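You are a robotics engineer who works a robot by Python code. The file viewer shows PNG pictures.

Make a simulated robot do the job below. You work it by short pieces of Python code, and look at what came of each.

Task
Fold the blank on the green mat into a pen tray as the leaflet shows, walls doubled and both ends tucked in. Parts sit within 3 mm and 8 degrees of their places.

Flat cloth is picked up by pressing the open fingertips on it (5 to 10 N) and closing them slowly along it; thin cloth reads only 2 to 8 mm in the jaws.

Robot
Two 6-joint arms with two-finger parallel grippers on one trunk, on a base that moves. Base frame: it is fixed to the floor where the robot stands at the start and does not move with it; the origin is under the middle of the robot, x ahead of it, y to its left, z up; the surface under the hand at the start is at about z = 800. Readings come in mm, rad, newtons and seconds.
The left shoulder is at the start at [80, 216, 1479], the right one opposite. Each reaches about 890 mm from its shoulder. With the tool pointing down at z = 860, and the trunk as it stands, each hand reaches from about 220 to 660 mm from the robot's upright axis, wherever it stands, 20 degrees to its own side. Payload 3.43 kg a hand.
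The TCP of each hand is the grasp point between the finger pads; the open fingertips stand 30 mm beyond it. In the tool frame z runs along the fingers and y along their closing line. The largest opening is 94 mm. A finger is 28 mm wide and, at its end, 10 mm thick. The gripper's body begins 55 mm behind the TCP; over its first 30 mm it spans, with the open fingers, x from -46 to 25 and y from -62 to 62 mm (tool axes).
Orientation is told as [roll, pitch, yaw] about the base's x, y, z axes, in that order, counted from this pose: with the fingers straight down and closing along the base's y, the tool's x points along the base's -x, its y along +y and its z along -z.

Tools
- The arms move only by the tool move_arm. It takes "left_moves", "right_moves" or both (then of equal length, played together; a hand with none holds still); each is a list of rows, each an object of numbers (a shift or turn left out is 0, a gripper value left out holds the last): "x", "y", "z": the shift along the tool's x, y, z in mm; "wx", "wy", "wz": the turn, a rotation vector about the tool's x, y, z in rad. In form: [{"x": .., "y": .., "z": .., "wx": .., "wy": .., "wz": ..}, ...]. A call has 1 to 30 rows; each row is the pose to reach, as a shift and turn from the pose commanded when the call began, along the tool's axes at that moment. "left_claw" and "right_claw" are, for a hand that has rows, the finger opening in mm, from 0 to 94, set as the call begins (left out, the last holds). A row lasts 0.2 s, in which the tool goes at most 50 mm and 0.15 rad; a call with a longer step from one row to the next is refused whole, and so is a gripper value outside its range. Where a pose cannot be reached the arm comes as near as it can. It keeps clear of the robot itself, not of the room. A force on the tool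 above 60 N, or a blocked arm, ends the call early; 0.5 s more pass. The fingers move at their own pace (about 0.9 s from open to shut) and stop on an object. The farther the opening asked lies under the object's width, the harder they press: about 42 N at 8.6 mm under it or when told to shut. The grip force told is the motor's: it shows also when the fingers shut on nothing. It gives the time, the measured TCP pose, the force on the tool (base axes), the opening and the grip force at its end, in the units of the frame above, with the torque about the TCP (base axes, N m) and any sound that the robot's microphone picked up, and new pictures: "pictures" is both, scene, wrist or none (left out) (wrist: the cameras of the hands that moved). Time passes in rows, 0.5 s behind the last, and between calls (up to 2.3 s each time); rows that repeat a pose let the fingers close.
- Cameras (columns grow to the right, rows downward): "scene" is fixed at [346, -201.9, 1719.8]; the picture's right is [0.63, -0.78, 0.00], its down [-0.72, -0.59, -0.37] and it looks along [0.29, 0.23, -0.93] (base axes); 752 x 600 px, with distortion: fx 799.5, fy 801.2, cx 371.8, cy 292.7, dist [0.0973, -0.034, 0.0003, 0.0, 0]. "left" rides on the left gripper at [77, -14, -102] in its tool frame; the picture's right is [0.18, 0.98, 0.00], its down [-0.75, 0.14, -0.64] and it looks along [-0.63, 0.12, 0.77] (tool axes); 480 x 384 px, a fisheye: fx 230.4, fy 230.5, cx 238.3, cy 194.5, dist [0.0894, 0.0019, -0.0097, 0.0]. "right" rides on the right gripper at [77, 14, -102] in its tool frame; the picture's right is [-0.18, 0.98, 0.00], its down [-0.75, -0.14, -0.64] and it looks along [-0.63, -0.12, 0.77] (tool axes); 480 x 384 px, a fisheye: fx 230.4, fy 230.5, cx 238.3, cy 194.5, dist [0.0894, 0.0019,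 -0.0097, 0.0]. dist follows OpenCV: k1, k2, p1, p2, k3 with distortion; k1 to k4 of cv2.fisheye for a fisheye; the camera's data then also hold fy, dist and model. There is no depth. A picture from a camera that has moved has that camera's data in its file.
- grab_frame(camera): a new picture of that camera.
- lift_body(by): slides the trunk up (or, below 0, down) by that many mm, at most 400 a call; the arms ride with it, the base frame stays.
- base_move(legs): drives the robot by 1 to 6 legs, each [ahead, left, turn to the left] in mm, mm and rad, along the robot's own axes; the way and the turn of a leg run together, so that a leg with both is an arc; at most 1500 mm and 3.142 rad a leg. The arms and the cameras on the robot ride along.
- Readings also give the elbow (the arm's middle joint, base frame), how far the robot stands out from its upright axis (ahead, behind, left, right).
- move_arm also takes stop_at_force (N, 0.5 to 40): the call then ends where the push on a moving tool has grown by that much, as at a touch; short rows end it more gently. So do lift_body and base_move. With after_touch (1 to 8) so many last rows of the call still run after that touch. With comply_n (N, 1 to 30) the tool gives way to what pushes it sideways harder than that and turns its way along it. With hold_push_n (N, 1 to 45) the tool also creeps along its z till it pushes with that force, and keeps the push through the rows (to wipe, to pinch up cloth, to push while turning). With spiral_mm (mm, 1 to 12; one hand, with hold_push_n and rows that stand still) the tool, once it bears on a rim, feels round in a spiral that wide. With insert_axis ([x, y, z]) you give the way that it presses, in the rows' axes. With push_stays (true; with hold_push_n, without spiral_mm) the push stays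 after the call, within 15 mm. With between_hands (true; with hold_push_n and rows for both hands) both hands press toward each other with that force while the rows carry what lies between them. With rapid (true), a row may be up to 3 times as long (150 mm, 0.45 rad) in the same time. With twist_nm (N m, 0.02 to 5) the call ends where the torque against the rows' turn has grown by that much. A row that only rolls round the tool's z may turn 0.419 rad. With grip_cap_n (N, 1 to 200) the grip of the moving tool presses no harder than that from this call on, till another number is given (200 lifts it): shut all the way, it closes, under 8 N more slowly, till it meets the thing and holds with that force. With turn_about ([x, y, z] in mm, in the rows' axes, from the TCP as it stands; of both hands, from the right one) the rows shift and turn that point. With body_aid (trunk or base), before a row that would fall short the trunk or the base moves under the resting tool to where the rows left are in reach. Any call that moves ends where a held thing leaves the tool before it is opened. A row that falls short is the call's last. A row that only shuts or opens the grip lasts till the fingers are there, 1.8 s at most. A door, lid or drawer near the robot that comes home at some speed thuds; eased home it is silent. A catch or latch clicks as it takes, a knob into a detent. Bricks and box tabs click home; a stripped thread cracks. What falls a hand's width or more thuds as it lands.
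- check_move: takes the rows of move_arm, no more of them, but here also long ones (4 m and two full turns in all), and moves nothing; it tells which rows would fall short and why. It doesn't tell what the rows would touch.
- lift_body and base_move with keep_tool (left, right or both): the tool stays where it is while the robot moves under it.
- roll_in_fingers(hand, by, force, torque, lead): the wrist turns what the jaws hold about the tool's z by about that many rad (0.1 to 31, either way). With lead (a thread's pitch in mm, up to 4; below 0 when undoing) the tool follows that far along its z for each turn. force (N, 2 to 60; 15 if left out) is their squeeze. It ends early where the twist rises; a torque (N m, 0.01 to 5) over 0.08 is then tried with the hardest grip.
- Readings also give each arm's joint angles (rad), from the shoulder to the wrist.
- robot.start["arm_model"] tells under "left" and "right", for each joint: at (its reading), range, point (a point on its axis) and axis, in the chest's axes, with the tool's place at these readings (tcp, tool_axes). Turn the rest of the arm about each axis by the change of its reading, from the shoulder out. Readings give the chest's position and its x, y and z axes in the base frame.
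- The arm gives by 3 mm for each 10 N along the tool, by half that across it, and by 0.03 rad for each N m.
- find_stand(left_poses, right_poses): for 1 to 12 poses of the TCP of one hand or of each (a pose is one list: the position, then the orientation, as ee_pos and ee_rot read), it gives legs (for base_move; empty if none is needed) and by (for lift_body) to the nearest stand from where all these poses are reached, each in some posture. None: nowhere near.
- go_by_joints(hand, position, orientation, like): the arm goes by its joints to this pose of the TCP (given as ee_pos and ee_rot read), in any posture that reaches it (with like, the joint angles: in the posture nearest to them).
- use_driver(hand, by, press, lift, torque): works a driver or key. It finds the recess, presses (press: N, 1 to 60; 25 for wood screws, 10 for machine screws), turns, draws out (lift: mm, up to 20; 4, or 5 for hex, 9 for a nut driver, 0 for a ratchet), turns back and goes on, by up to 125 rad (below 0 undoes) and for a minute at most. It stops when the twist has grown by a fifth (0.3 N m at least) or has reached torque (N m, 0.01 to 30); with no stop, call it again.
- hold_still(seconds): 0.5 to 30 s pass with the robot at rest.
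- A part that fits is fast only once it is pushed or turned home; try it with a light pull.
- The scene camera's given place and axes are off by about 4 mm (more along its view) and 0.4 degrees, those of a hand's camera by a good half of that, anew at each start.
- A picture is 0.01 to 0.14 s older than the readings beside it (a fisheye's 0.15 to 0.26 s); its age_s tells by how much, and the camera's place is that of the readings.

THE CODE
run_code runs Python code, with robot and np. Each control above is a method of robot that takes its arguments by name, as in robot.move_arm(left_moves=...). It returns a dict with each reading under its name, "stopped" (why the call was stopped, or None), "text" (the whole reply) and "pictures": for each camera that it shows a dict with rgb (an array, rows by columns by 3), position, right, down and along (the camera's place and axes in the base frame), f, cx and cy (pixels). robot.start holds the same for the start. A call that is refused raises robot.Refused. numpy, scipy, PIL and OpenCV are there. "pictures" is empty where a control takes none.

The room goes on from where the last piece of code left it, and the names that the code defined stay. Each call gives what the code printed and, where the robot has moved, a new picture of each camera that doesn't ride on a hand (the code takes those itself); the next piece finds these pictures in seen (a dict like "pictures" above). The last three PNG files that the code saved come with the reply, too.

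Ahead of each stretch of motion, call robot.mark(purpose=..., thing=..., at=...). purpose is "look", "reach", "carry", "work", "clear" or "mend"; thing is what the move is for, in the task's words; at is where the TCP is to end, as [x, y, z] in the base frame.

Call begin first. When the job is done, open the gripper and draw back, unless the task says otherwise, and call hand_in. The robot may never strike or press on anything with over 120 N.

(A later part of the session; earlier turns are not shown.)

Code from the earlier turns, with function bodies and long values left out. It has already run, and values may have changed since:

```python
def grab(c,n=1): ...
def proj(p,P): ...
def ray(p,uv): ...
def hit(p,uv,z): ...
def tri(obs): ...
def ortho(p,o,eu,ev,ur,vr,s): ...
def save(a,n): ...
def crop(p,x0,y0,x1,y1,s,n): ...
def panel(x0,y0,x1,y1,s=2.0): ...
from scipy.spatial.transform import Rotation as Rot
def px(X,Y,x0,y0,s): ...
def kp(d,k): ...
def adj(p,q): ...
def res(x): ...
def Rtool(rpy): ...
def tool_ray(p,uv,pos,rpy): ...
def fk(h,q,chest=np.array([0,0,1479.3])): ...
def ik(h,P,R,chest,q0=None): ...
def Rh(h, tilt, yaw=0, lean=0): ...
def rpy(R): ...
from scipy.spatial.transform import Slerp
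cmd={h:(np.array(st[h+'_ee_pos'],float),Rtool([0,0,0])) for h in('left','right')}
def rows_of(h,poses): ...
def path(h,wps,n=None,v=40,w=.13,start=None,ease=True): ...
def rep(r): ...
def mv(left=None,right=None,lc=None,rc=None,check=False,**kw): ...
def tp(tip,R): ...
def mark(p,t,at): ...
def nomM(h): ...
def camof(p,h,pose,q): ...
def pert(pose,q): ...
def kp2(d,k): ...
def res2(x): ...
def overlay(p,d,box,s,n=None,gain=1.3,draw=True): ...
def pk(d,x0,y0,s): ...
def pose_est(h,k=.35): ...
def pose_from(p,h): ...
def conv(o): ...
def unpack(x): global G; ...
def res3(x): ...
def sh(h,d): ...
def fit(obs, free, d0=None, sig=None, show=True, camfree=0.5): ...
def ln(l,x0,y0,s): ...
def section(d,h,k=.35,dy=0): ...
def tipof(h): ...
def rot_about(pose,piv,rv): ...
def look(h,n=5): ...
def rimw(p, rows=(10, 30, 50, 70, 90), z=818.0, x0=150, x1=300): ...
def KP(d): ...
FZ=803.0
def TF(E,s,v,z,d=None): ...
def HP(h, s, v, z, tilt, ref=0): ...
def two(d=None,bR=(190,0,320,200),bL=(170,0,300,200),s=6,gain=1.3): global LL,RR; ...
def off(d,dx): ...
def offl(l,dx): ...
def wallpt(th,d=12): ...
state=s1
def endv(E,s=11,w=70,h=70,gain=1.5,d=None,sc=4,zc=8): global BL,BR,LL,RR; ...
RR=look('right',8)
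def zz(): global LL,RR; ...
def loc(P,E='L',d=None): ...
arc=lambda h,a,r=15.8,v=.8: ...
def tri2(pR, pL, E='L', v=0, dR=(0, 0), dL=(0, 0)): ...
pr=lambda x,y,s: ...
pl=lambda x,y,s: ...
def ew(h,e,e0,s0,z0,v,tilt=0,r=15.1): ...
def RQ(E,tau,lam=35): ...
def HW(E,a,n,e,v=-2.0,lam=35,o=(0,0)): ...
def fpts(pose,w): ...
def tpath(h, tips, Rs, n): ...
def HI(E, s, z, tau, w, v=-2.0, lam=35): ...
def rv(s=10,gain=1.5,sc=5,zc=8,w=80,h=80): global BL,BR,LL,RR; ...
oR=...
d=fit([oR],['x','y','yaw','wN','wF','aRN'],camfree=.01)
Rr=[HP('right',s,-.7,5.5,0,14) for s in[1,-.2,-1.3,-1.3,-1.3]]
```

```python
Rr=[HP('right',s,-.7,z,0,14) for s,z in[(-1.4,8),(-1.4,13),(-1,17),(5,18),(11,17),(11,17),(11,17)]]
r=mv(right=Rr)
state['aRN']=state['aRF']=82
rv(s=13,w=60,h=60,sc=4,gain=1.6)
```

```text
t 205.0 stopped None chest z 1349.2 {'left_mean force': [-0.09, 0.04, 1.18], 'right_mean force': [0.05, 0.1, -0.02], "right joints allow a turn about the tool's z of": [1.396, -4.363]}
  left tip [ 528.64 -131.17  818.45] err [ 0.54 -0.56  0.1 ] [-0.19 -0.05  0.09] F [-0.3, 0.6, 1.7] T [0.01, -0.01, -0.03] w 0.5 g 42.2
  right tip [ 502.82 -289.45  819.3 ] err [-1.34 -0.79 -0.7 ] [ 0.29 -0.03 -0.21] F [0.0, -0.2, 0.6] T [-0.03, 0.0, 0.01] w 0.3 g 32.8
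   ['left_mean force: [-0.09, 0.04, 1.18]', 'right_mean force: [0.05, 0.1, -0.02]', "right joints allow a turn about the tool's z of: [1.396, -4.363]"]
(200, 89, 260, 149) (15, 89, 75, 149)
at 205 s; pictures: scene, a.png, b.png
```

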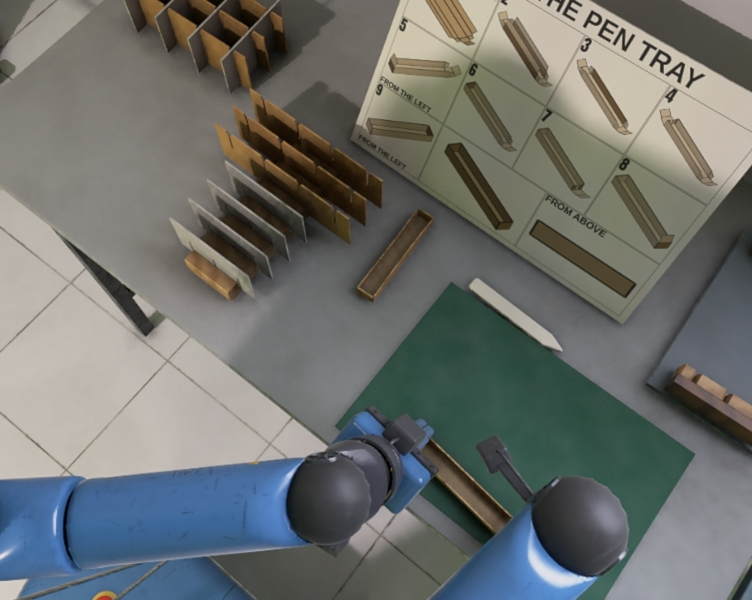

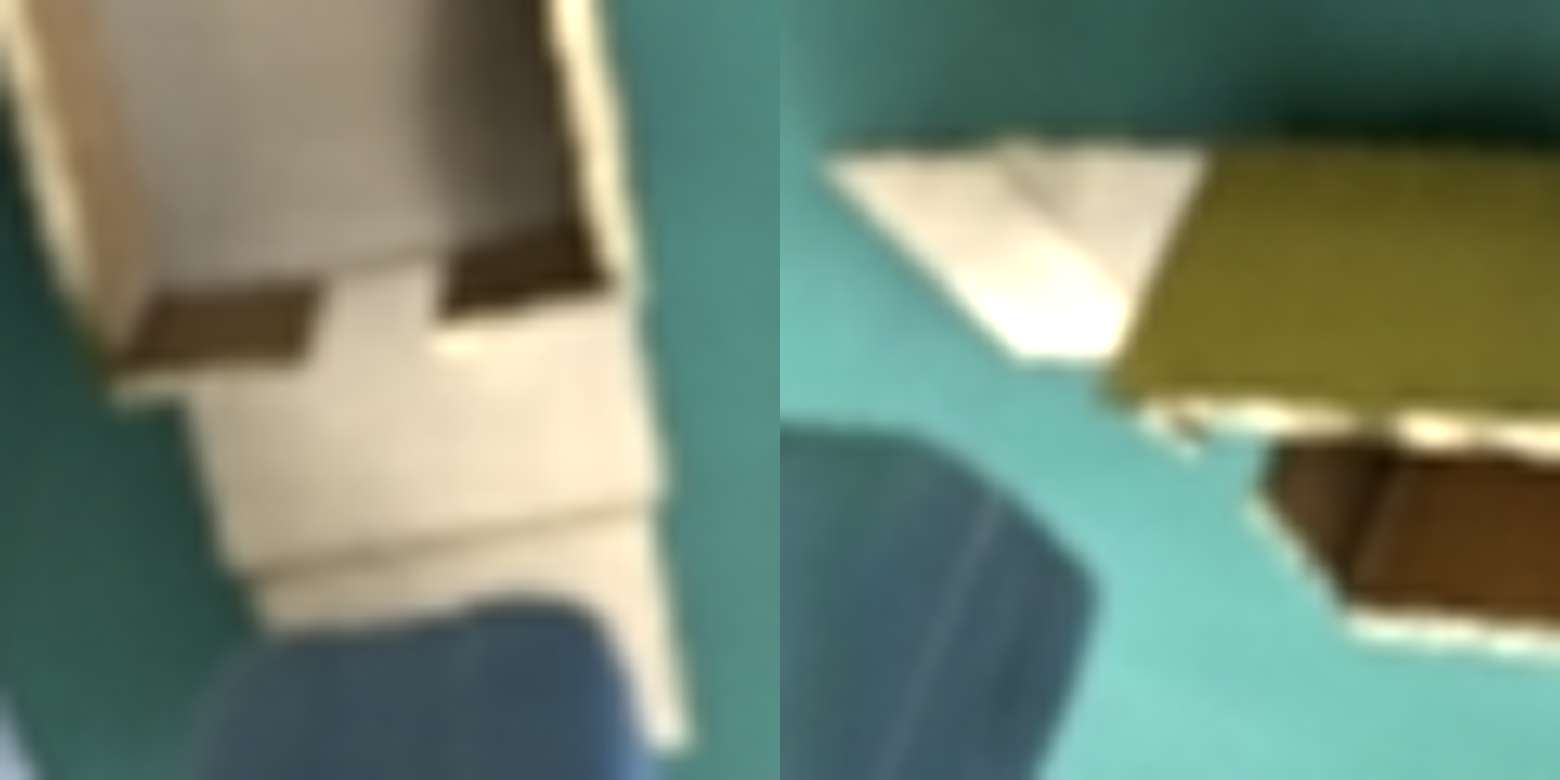

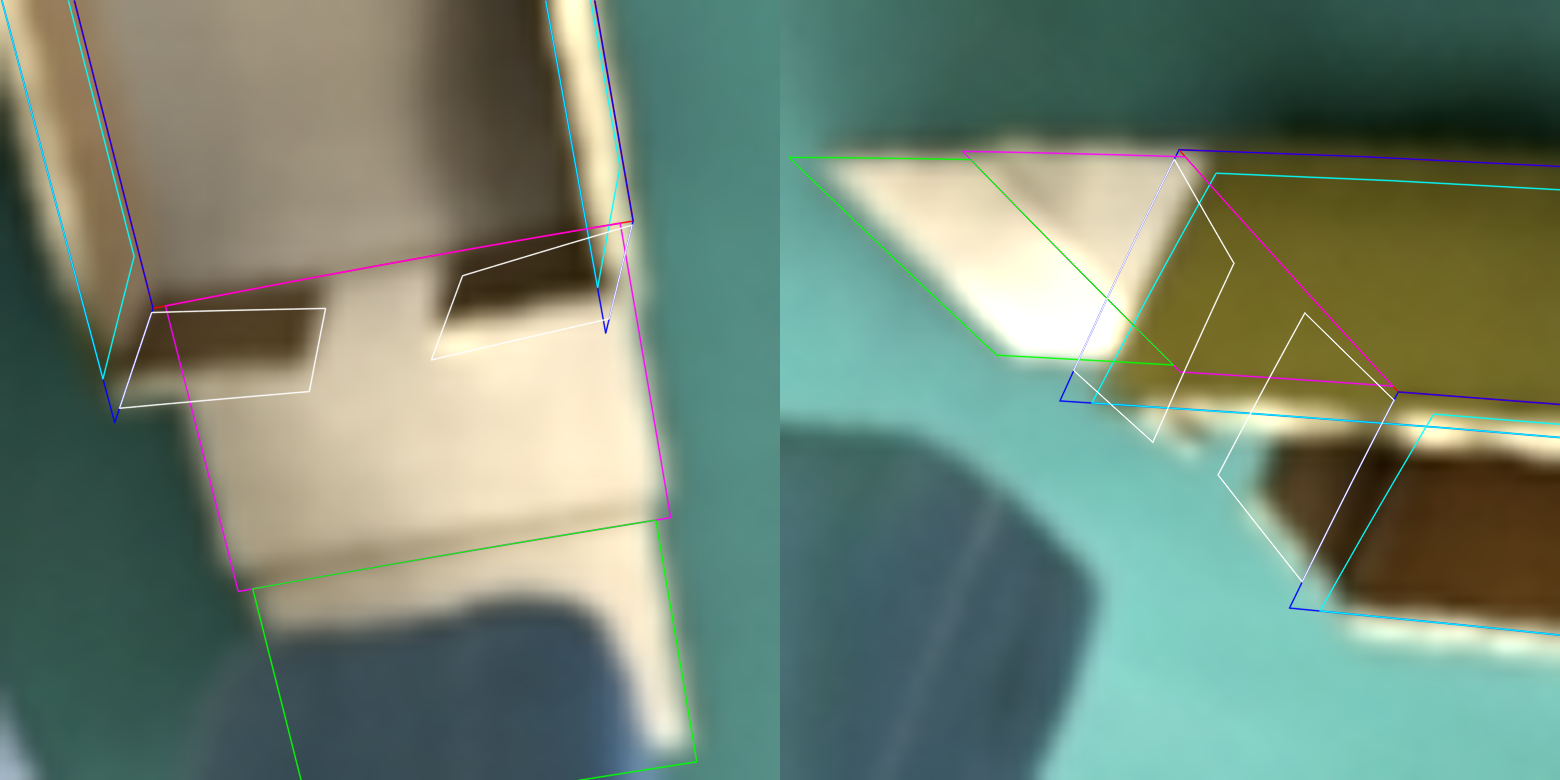

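```python
state['y']+=.9;state['x']-=.3;state['aRN']=state['aRF']=85;state['wF']=93
HL=42.;W=9.1
def HC(s,z,tau,dz=0,v=-2.0):
    # (s,z): lowest corner of the inner finger's back, right end
    t=np.radians(tau);P,R=HI('R',s+10*np.cos(t),z-10*np.sin(t),tau,W,v);return (P+[0,0,dz],R)
goal=HC(21.5,-17.5,40,HL)
gt=goal[0]+30*goal[1][:,2];print(loc(gt,'R'))
sl=Slerp([0,1],Rot.from_matrix([cmd['right'][1],goal[1]]))
Rr=tpath('right',[TF('R',46,0,20),TF('R',56,2,23),TF('R',50,7,23),gt],[sl(.12).as_matrix(),sl(.3).as_matrix(),sl(.72).as_matrix(),goal[1]],17)
L0=cmd['left']
hz=[0]*4+list(HL*(lambda t:t*t*(3-2*t))(np.linspace(0,1,10)[1:]))+[HL]*4
L=[(L0[0]+[0,0,h],L0[1]) for h in hz]
flap=np.array([TF('R',a,v,0) for a in np.linspace(0,31,14) for v in np.linspace(-11,11,8)])
for p,h in zip(Rr,hz):
    F=fpts(p,W);print(np.linalg.norm(F[:,None]-(flap+[0,0,h])[None],axis=2).min().round(1),(F[:,2].min()-FZ).round(1),end=' | ')
mv(L,Rr,check=True)
```

```text
[37.8  9.5 21.3]
17.5 17.3 | 18.5 18.0 | 19.8 18.4 | 21.7 18.4 | 23.1 18.5 | 20.6 17.7 | 15.8 16.7 | 10.1 15.6 | 4.3 14.5 | 2.9 13.4 | 3.3 12.4 | 5.7 11.4 | 4.2 10.0 | 3.9 8.8 | 4.1 7.5 | 4.3 6.4 | 4.1 5.8 | every row is in reach
at 205 s; pictures: scene
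```

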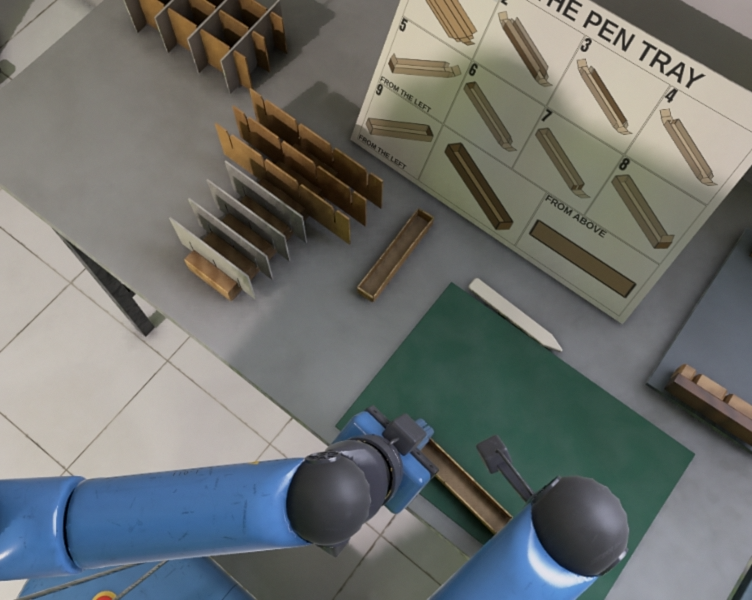

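```python
goal=HC(24.5,-17,40,HL);gt=goal[0]+30*goal[1][:,2]
Rr=tpath('right',[TF('R',48,0,20),TF('R',60,2,23),TF('R',57,7,23),gt],[sl(.12).as_matrix(),sl(.3).as_matrix(),sl(.72).as_matrix(),goal[1]],17)
mark('reach','right end flap',goal[0])
r=mv(L+[L[-1]]*2,Rr,rc=10)
FZ0=FZ;z0=state['z']
FZ=FZ0+HL;state['z']=z0+HL
rv(s=8,w=100,h=100,sc=14,zc=0,gain=1.6)
```

```text
t 208.9 stopped None chest z 1349.2 {'left_mean force': [-0.29, 0.21, 0.51], 'right_mean force': [-0.1, -0.49, 0.23], "left joints allow a turn about the tool's z of": [3.665, -2.269], "right joints allow a turn about the tool's z of": [3.316, -2.618]}
  left tip [ 527.52 -130.34  859.83] err [-0.56  0.24 -0.5 ] [-0.14  0.01  0.13] F [0.3, -0.3, 0.6] T [0.02, 0.01, 0.0] w 0.5 g 41.9
  right tip [ 512.62 -305.78  823.61] err [ 0.2  -1.14 -1.22] [ 0.17  0.03 -0.14] F [0.5, -0.1, 0.5] T [-0.04, 0.02, 0.02] w 10.0 g 0.0
   ['left_mean force: [-0.29, 0.21, 0.51]', 'right_mean force: [-0.1, -0.49, 0.23]', "left joints allow a turn about the tool's z of: [3.665, -2.269]", "right joints allow a turn about the tool's z of: [3.316, -2.618]"]
(237, 87, 337, 187) (0, 59, 100, 159)
at 209 s; pictures: scene, a.png, b.png
```

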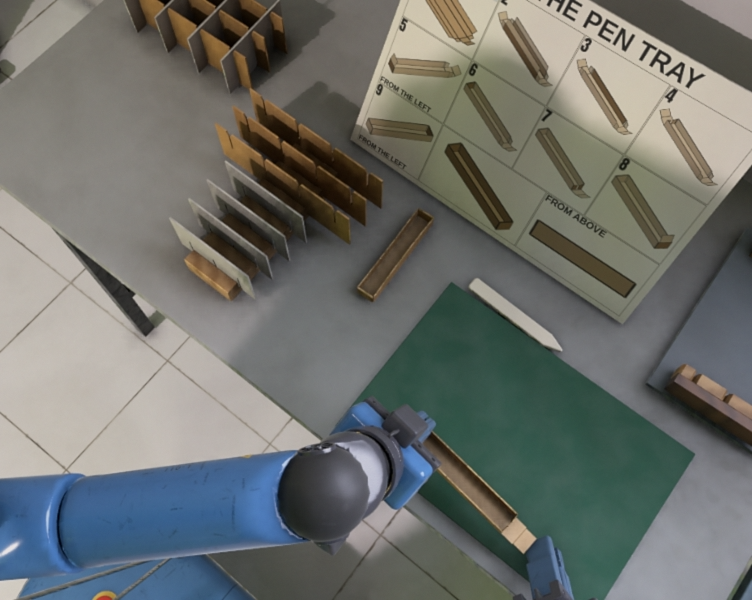

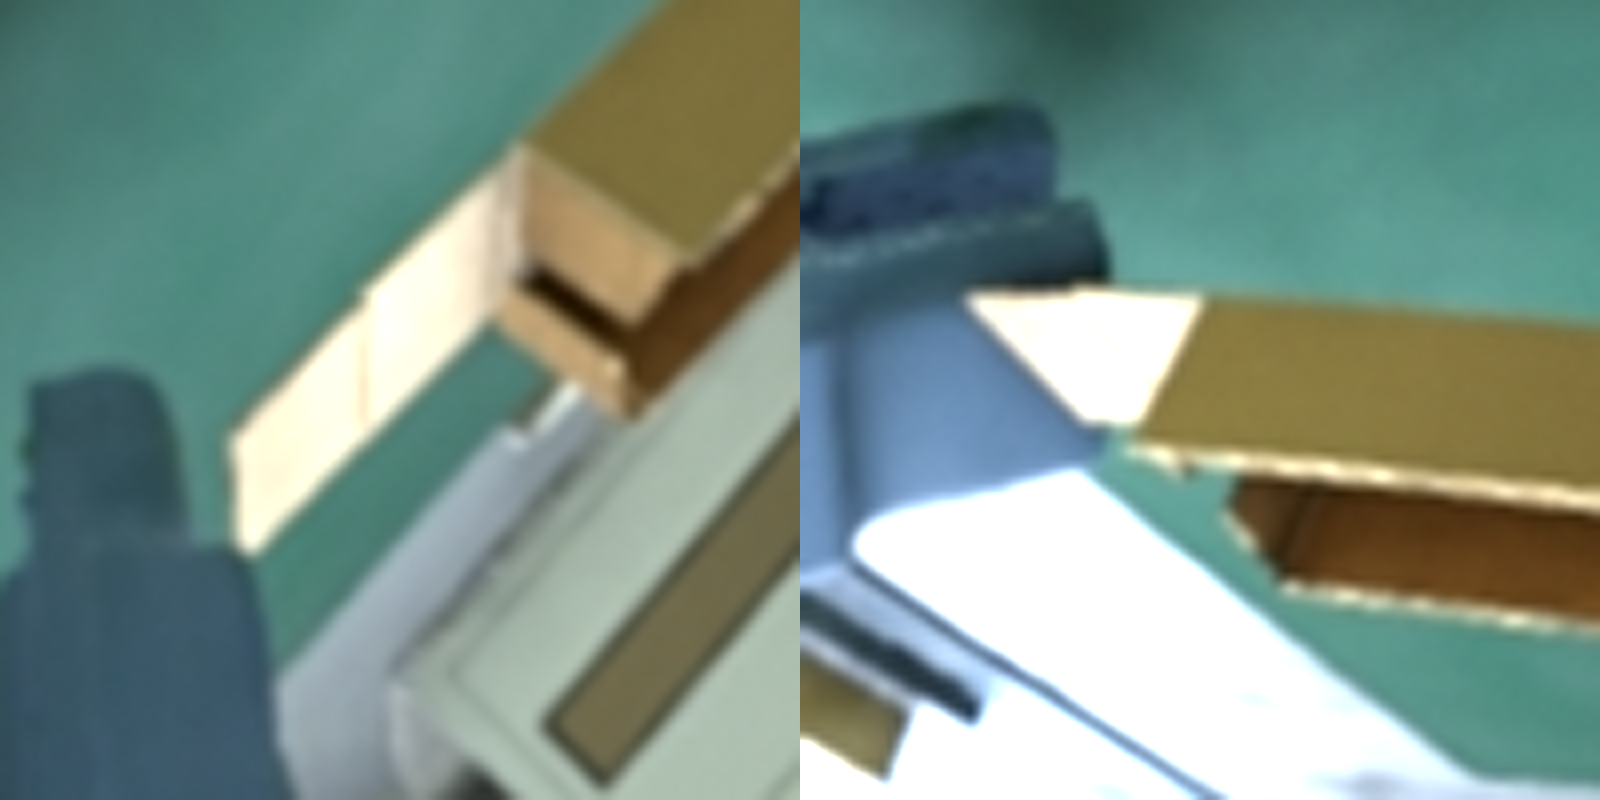

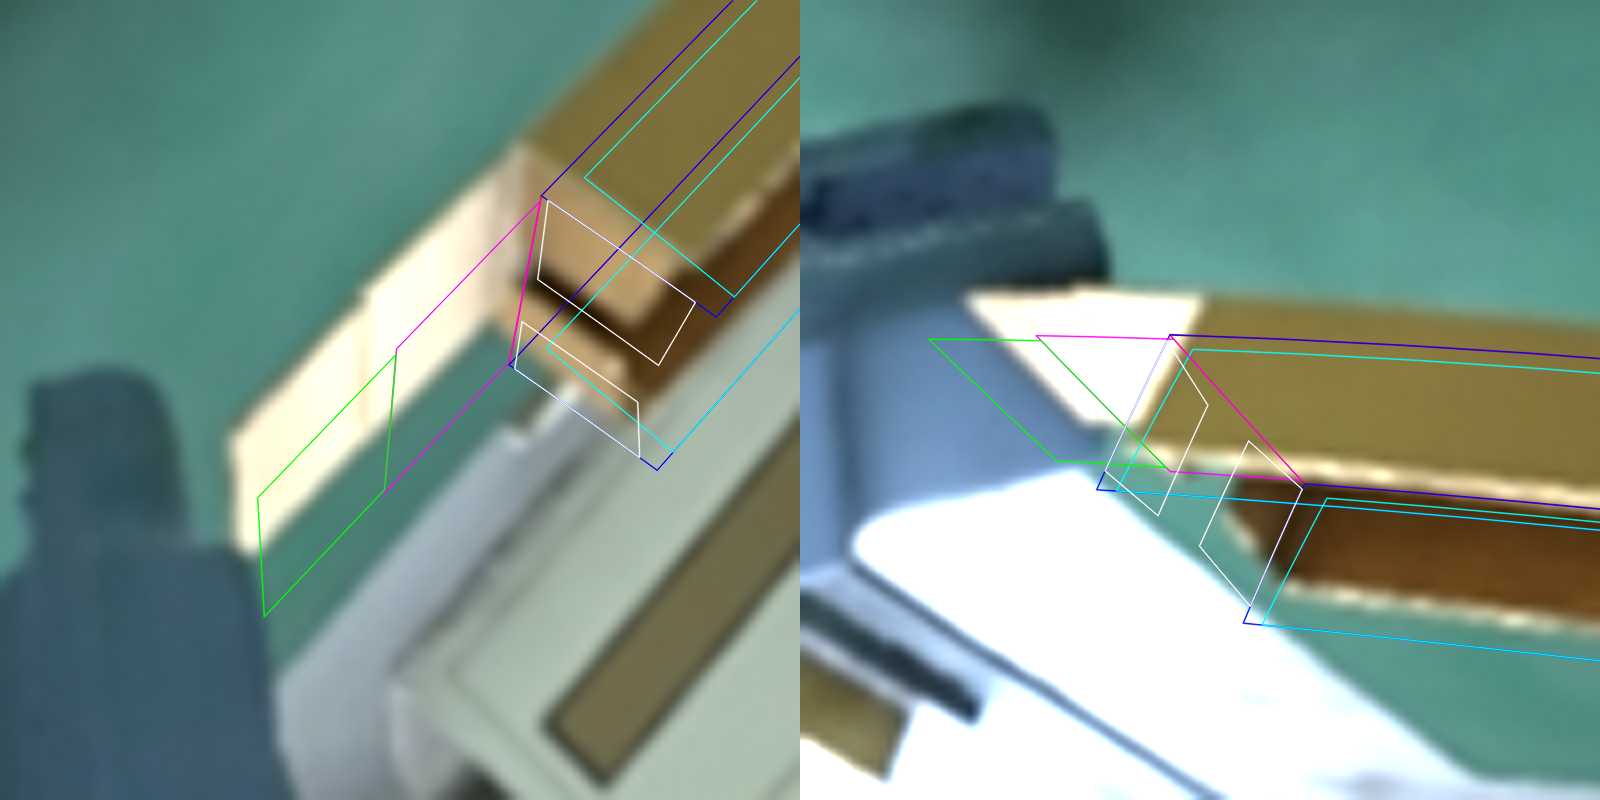

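```python
W=10.
Rr=[HC(s,z,t) for s,z,t in[(21.5,-17,40),(20.6,-13,40),(19.7,-7.7,40),(17.5,-3.7,40),(14.4,0,40),(11.1,4,39),(8,7.2,36),(6.8,8.2,31),(5.4,9,26),(3.6,10.3,25),(2.2,11.5,25)]]
mark('work','right end wall',Rr[-1][0])
r=mv(right=Rr+[Rr[-1]]*2)
state['eR']=83;state['tR']=10
rv(s=10,w=80,h=80,sc=4,zc=12,gain=1.6)
```

```text
t 211.6 stopped None chest z 1349.2 {'left_mean force': [0.0, -0.53, -0.18], 'right_mean force': [0.21, 0.12, 0.03], "right joints allow a turn about the tool's z of": [3.142, -2.793]}
  left tip [ 527.54 -130.37  859.85] err [-0.56  0.24 -0.5 ] [-0.19 -0.05  0.09] F [0.1, 0.6, 0.6] T [-0.01, 0.0, 0.01] w 0.5 g 42.5
  right tip [ 514.18 -284.15  855.58] err [-0.48 -1.13 -2.01] [ 0.51 -0.23 -0.22] F [-0.4, 0.0, -0.2] T [0.0, 0.03, -0.03] w 10.0 g 0.0
   ['left_mean force: [0.0, -0.53, -0.18]', 'right_mean force: [0.21, 0.12, 0.03]', "right joints allow a turn about the tool's z of: [3.142, -2.793]"]
(214, 95, 294, 175) (3, 84, 83, 164)
at 212 s; pictures: scene, a.png, b.png
```

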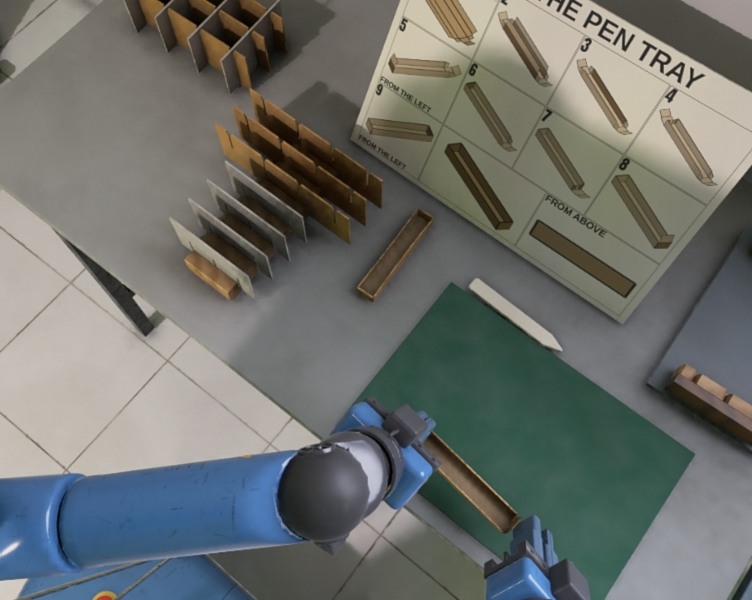

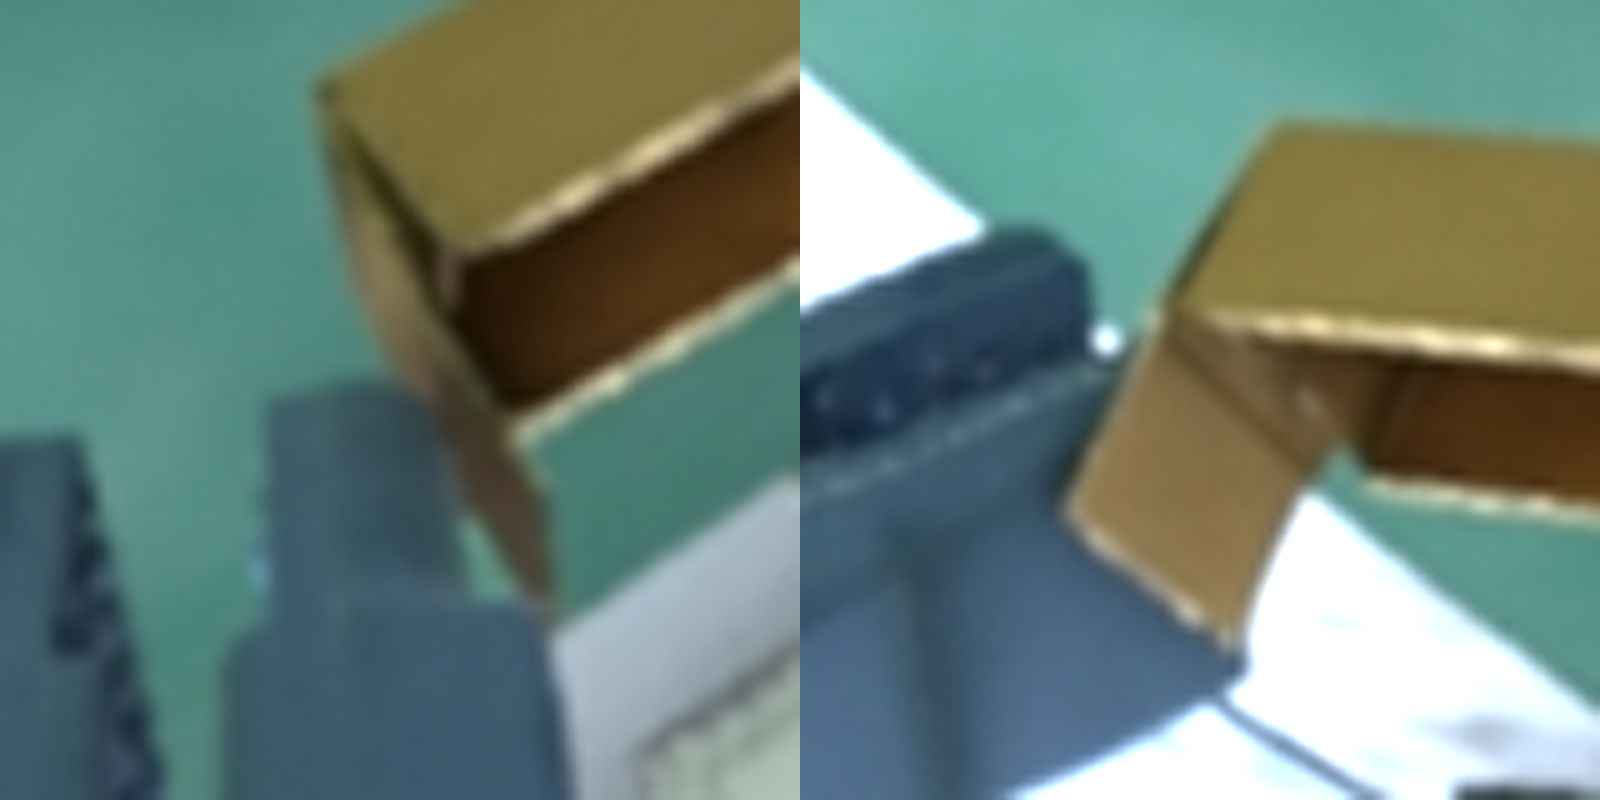

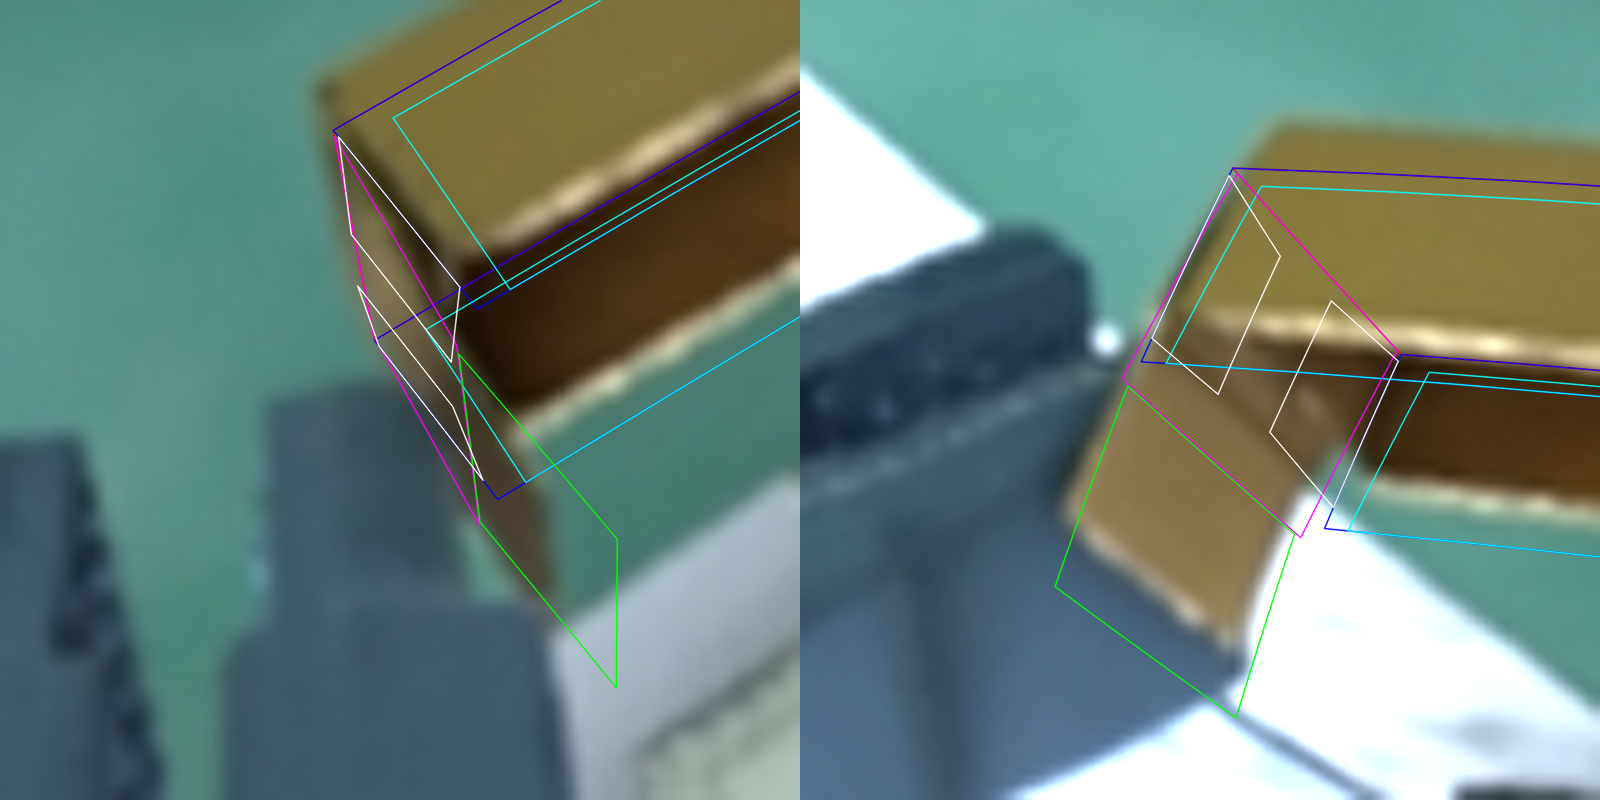

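```python
FZ=FZ0;state['z']=z0
ts=np.linspace(0,1,7)[1:];ss=ts*ts*(3-2*ts)
Rr=[HC(.9,11,25,HL)]*2+[HC(.9-1.0*t,11+7*t,25,HL*(1-t)) for t in ss]+[HC(-3,21,25),HC(-5.7,23,25)]
L=[(L0[0]+[0,0,HL],L0[1])]*2+[(L0[0]+[0,0,HL*(1-t)],L0[1]) for t in ss]
mark('work','right tuck flap',HI('R',0,7.3,0,0)[0])
r=mv(L,Rr+[Rr[-1]]*2)
state['eR']=88;state['tR']=55
rv(s=10,w=80,h=80,sc=0,zc=12,gain=1.6)
```

```text
t 214.1 stopped None chest z 1349.2 {'left_mean force': [-0.32, -0.31, -0.34], 'right_mean force': [-0.22, -0.2, 0.24], "left joints allow a turn about the tool's z of": [3.665, -2.094], "right joints allow a turn about the tool's z of": [3.142, -2.793]}
  left tip [ 527.44 -129.07  819.15] err [-0.66  1.54  0.8 ] [-0.19 -0.05  0.09] F [-0.2, 0.9, -0.4] T [0.01, 0.01, -0.02] w 0.5 g 41.4
  right tip [ 514.58 -276.53  825.48] err [-0.67 -1.29 -1.41] [ 0.24  0.25 -0.14] F [-0.2, 0.6, -0.5] T [0.02, 0.01, 0.0] w 10.0 g 0.0
   ['left_mean force: [-0.32, -0.31, -0.34]', 'right_mean force: [-0.22, -0.2, 0.24]', "left joints allow a turn about the tool's z of: [3.665, -2.094]", "right joints allow a turn about the tool's z of: [3.142, -2.793]"]
(199, 85, 279, 165) (7, 84, 87, 164)
at 214 s; pictures: scene, a.png, b.png
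```

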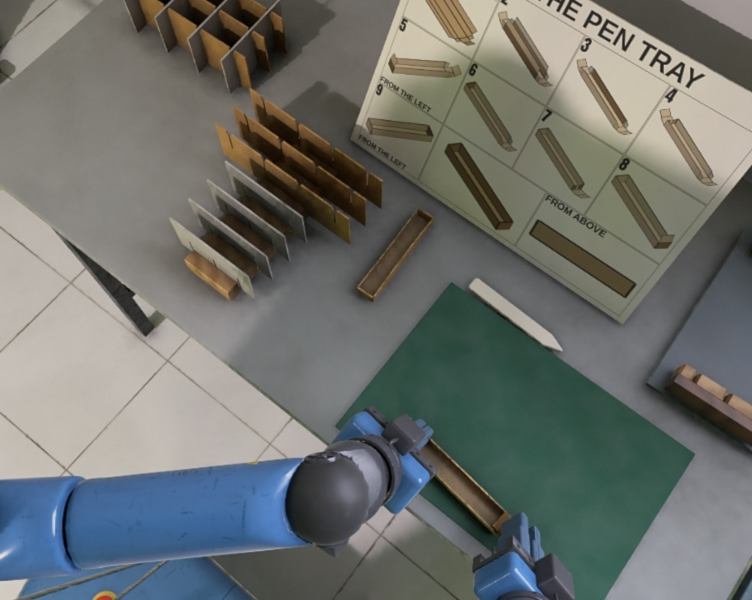

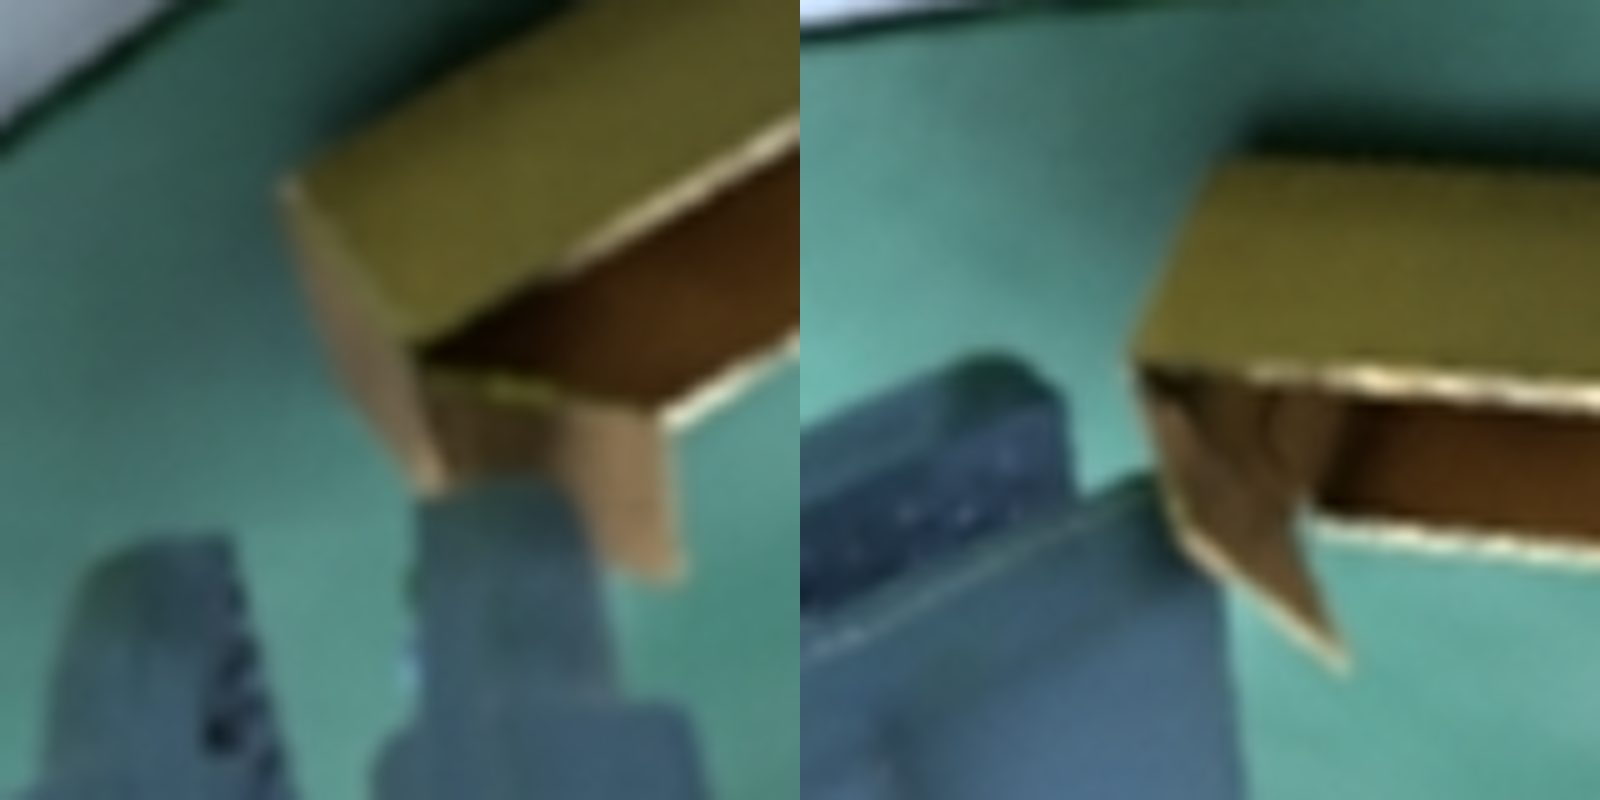

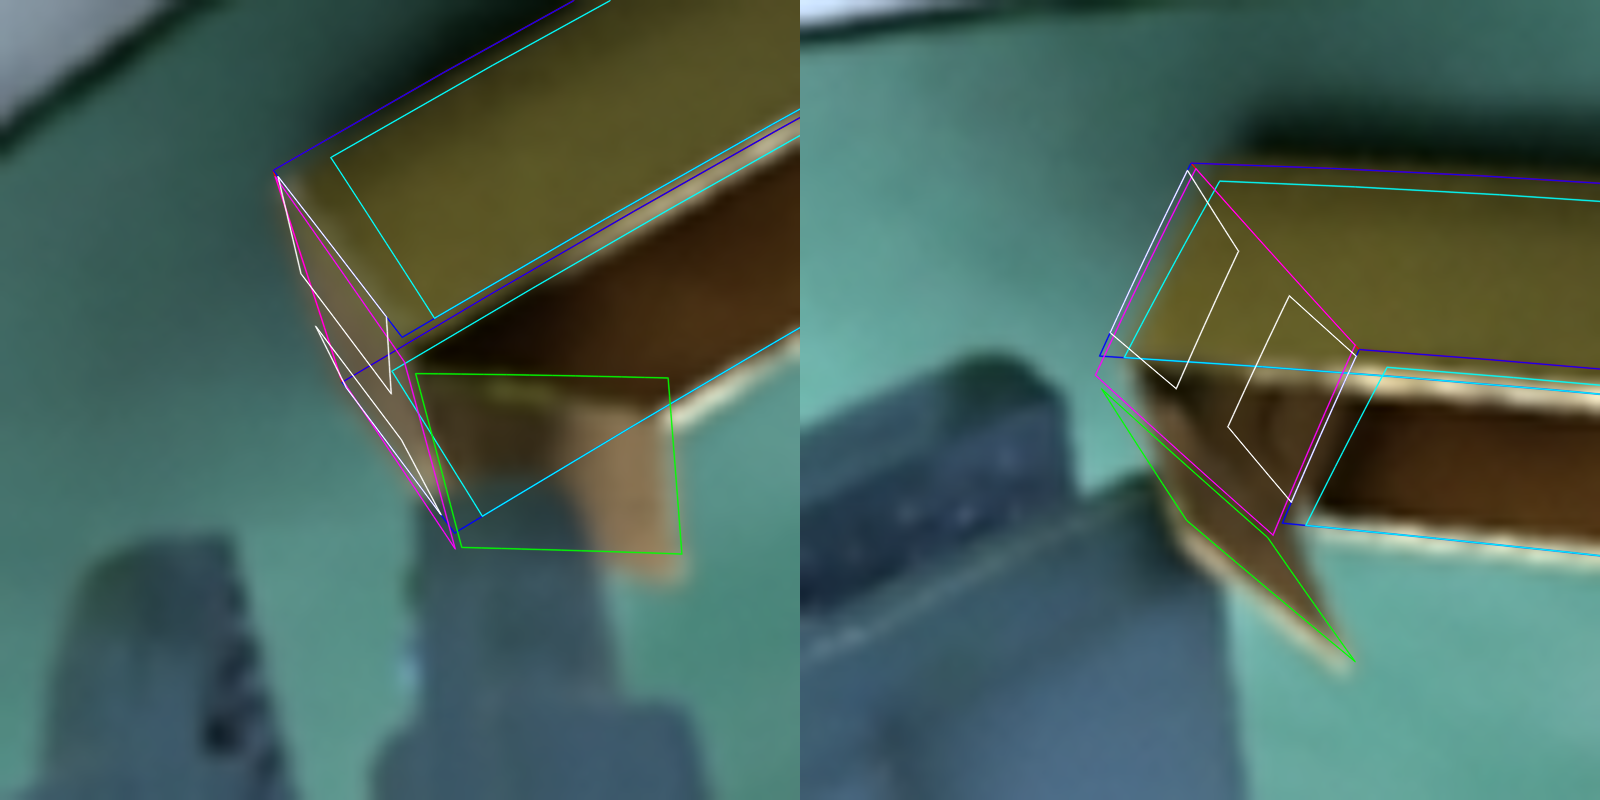

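```python
Rr=[HI('R',s,z,t,10,v) for s,z,t,v in[(.8,19.3,25,-2),(-2.8,18.8,25,-2),(-6,17.9,22,-2),(-8.1,16.4,17,-2),(-8.8,14.5,11,-2),(-9.1,12.2,5,-2.1),(-9.1,10.1,1,-2.2),(-9.1,8.7,0,-2.2)]]
r=mv([(L0[0]+[0,0,-.4],L0[1])],Rr+[Rr[-1]]*2)
state['eR']=89;state['tR']=135
rv(s=10,w=80,h=80,sc=-2,zc=12,gain=1.8)
```

```text
t 216.2 stopped None chest z 1349.2 {'left_mean force': [0.33, 0.34, 0.34], 'right_mean force': [0.46, -0.12, 0.17], "left joints allow a turn about the tool's z of": [3.665, -2.094], "right joints allow a turn about the tool's z of": [2.967, -2.967]}
  left tip [ 527.14 -130.77  817.35] err [-0.96 -0.16 -0.6 ] [-0.19 -0.05  0.09] F [-0.7, 0.7, 0.8] T [0.0, 0.0, -0.02] w 0.5 g 41.6
  right tip [ 515.26 -260.65  819.25] err [-1.43 -0.76 -0.5 ] [ 0.32 -0.1  -0.26] F [1.0, 0.1, -0.4] T [-0.02, -0.03, -0.02] w 10.0 g 0.0
   ['left_mean force: [0.33, 0.34, 0.34]', 'right_mean force: [0.46, -0.12, 0.17]', "left joints allow a turn about the tool's z of: [3.665, -2.094]", "right joints allow a turn about the tool's z of: [2.967, -2.967]"]
(188, 103, 268, 183) (10, 85, 90, 165)
at 216 s; pictures: scene, a.png, b.png
```

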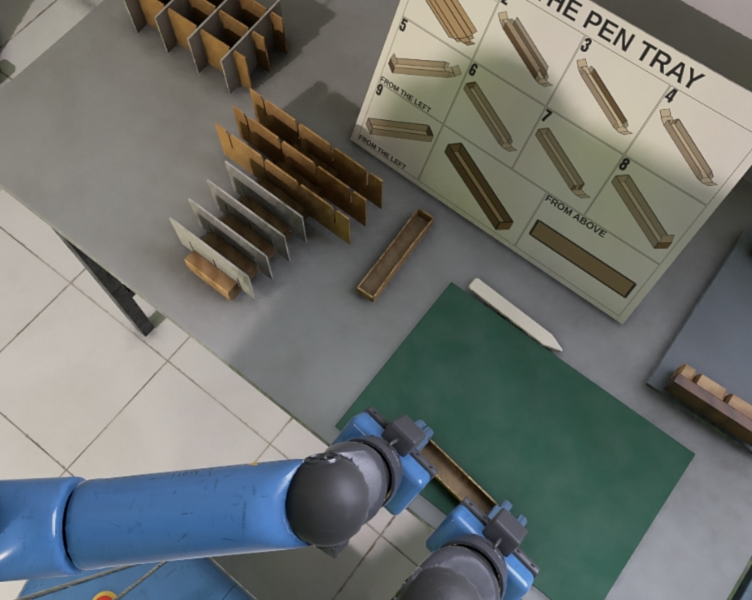

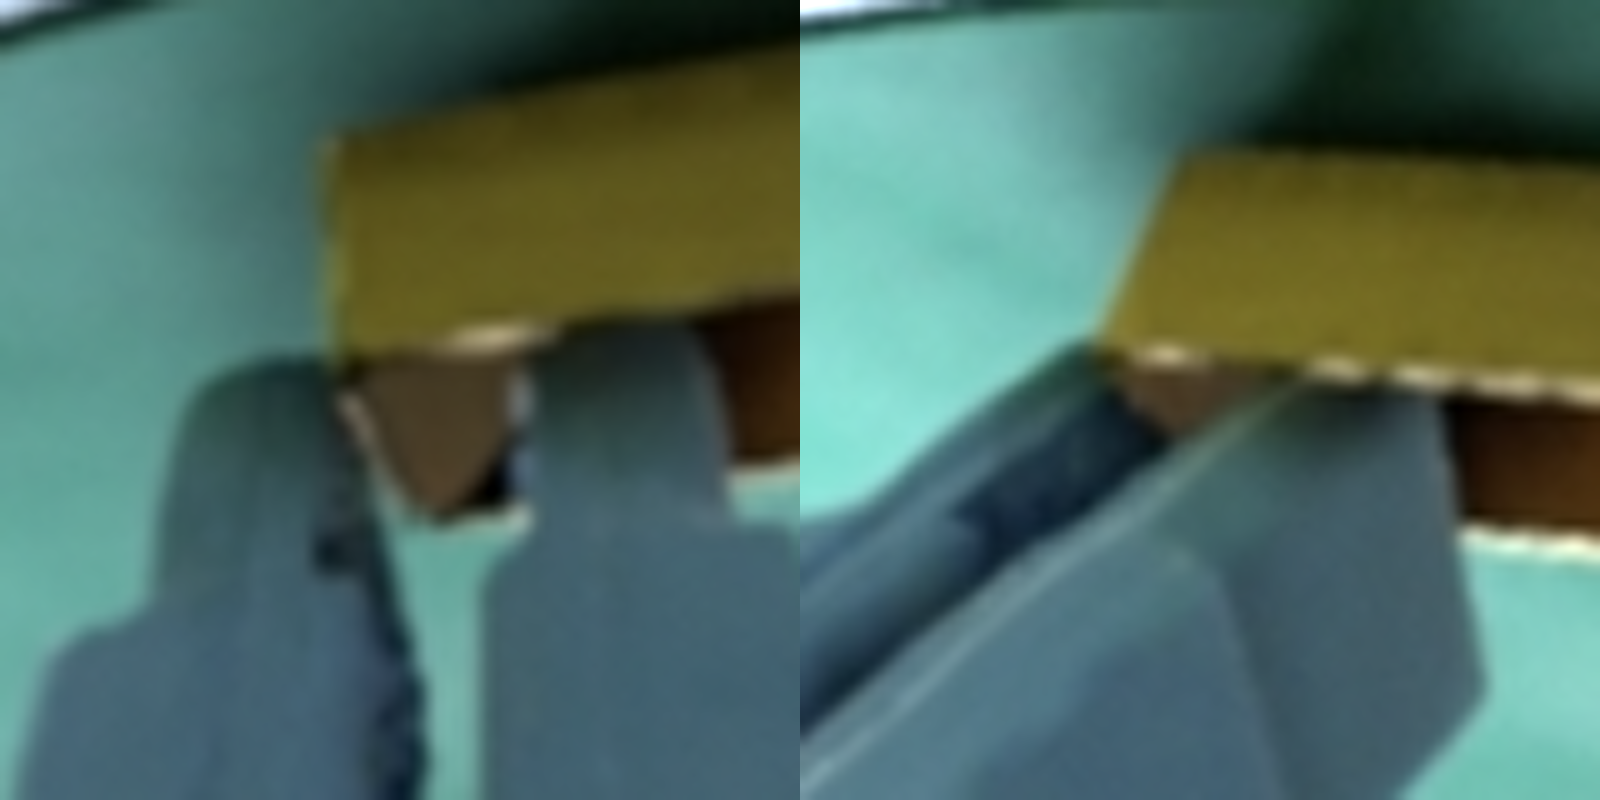

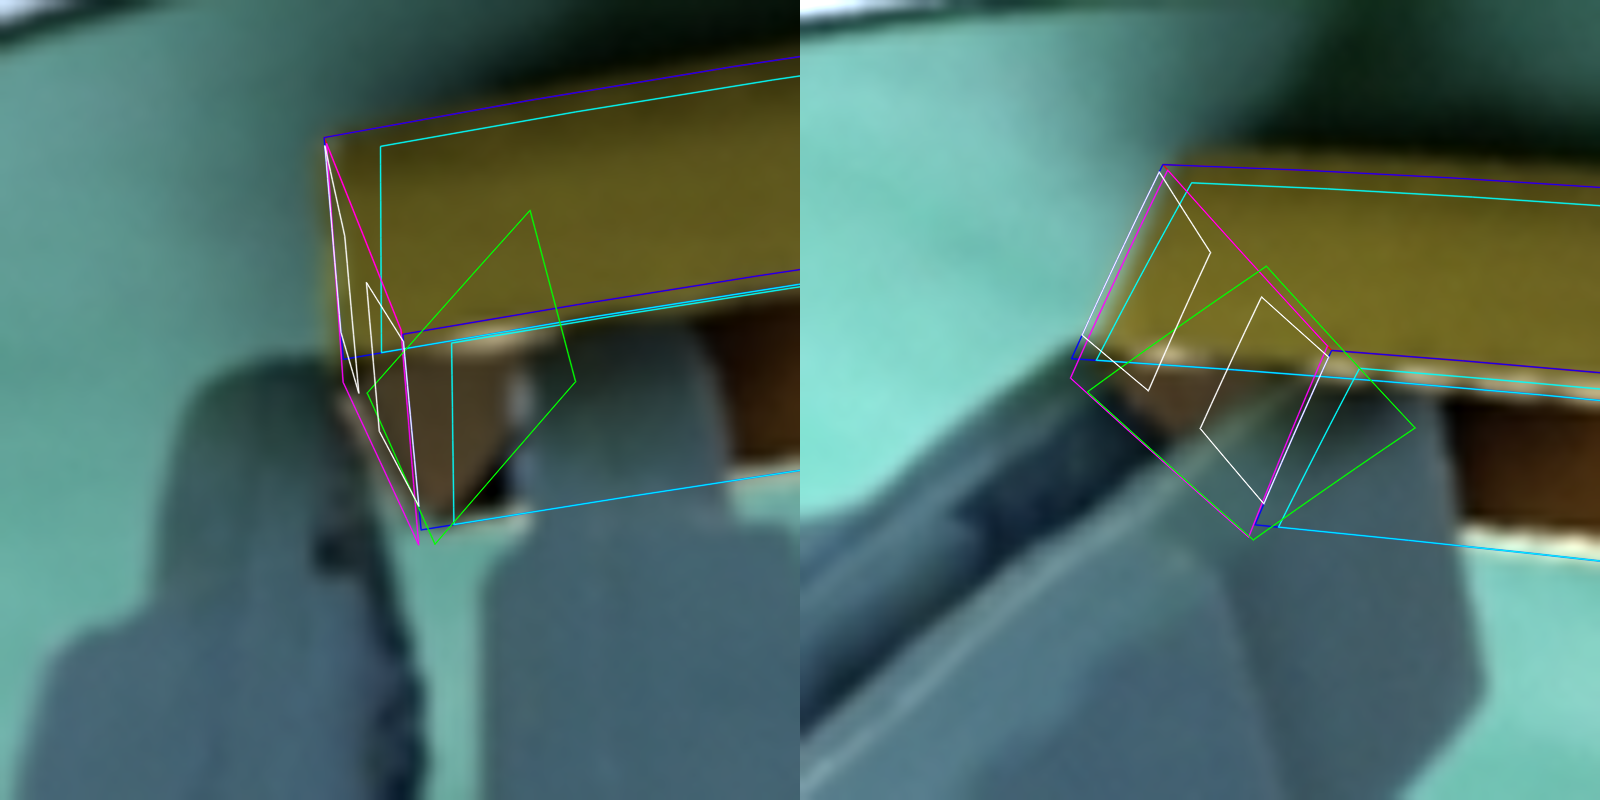

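```python
Rr=[HI('R',s,z,0,0,-1.6) for s,z in[(-3.2,8.4),(-2,8.1),(-.9,7.8),(-.4,7.8),(-.4,7.8),(-.4,7.8),(-.4,7.8)]]
r=mv(right=Rr,rc=0,grip_cap_n=7)
print([l for l in r['text'].split('\n') if 'sound' in l or 'click' in l or 'heard' in l])
state['eR']=90;state['tR']=180;state['aRN']=state['aRF']=90
rv(s=10,w=80,h=80,sc=-2,zc=12,gain=1.8)
```

```text
t 217.7 stopped None chest z 1349.2 {'left_mean force': [0.82, 1.34, 0.82], 'right_mean force': [-0.65, -0.95, 0.77], "right joints allow a turn about the tool's z of": [2.967, -2.967]}
  left tip [ 527.34 -130.57  817.35] err [-0.76  0.04 -0.6 ] [-0.19 -0.05  0.09] F [0.1, 1.4, 0.5] T [0.02, 0.02, -0.02] w 0.5 g 41.9
  right tip [ 515.06 -263.74  819.25] err [-1.86 -0.12  0.4 ] [ 0.18 -0.08 -0.01] F [-0.9, -0.7, 0.3] T [0.02, 0.01, 0.11] w 1.1 g 35.4
   ['left_mean force: [0.82, 1.34, 0.82]', 'right_mean force: [-0.65, -0.95, 0.77]', "right joints allow a turn about the tool's z of: [2.967, -2.967]"]
[]
(194, 102, 274, 182) (10, 85, 90, 165)
at 218 s; pictures: scene, a.png, b.png
```

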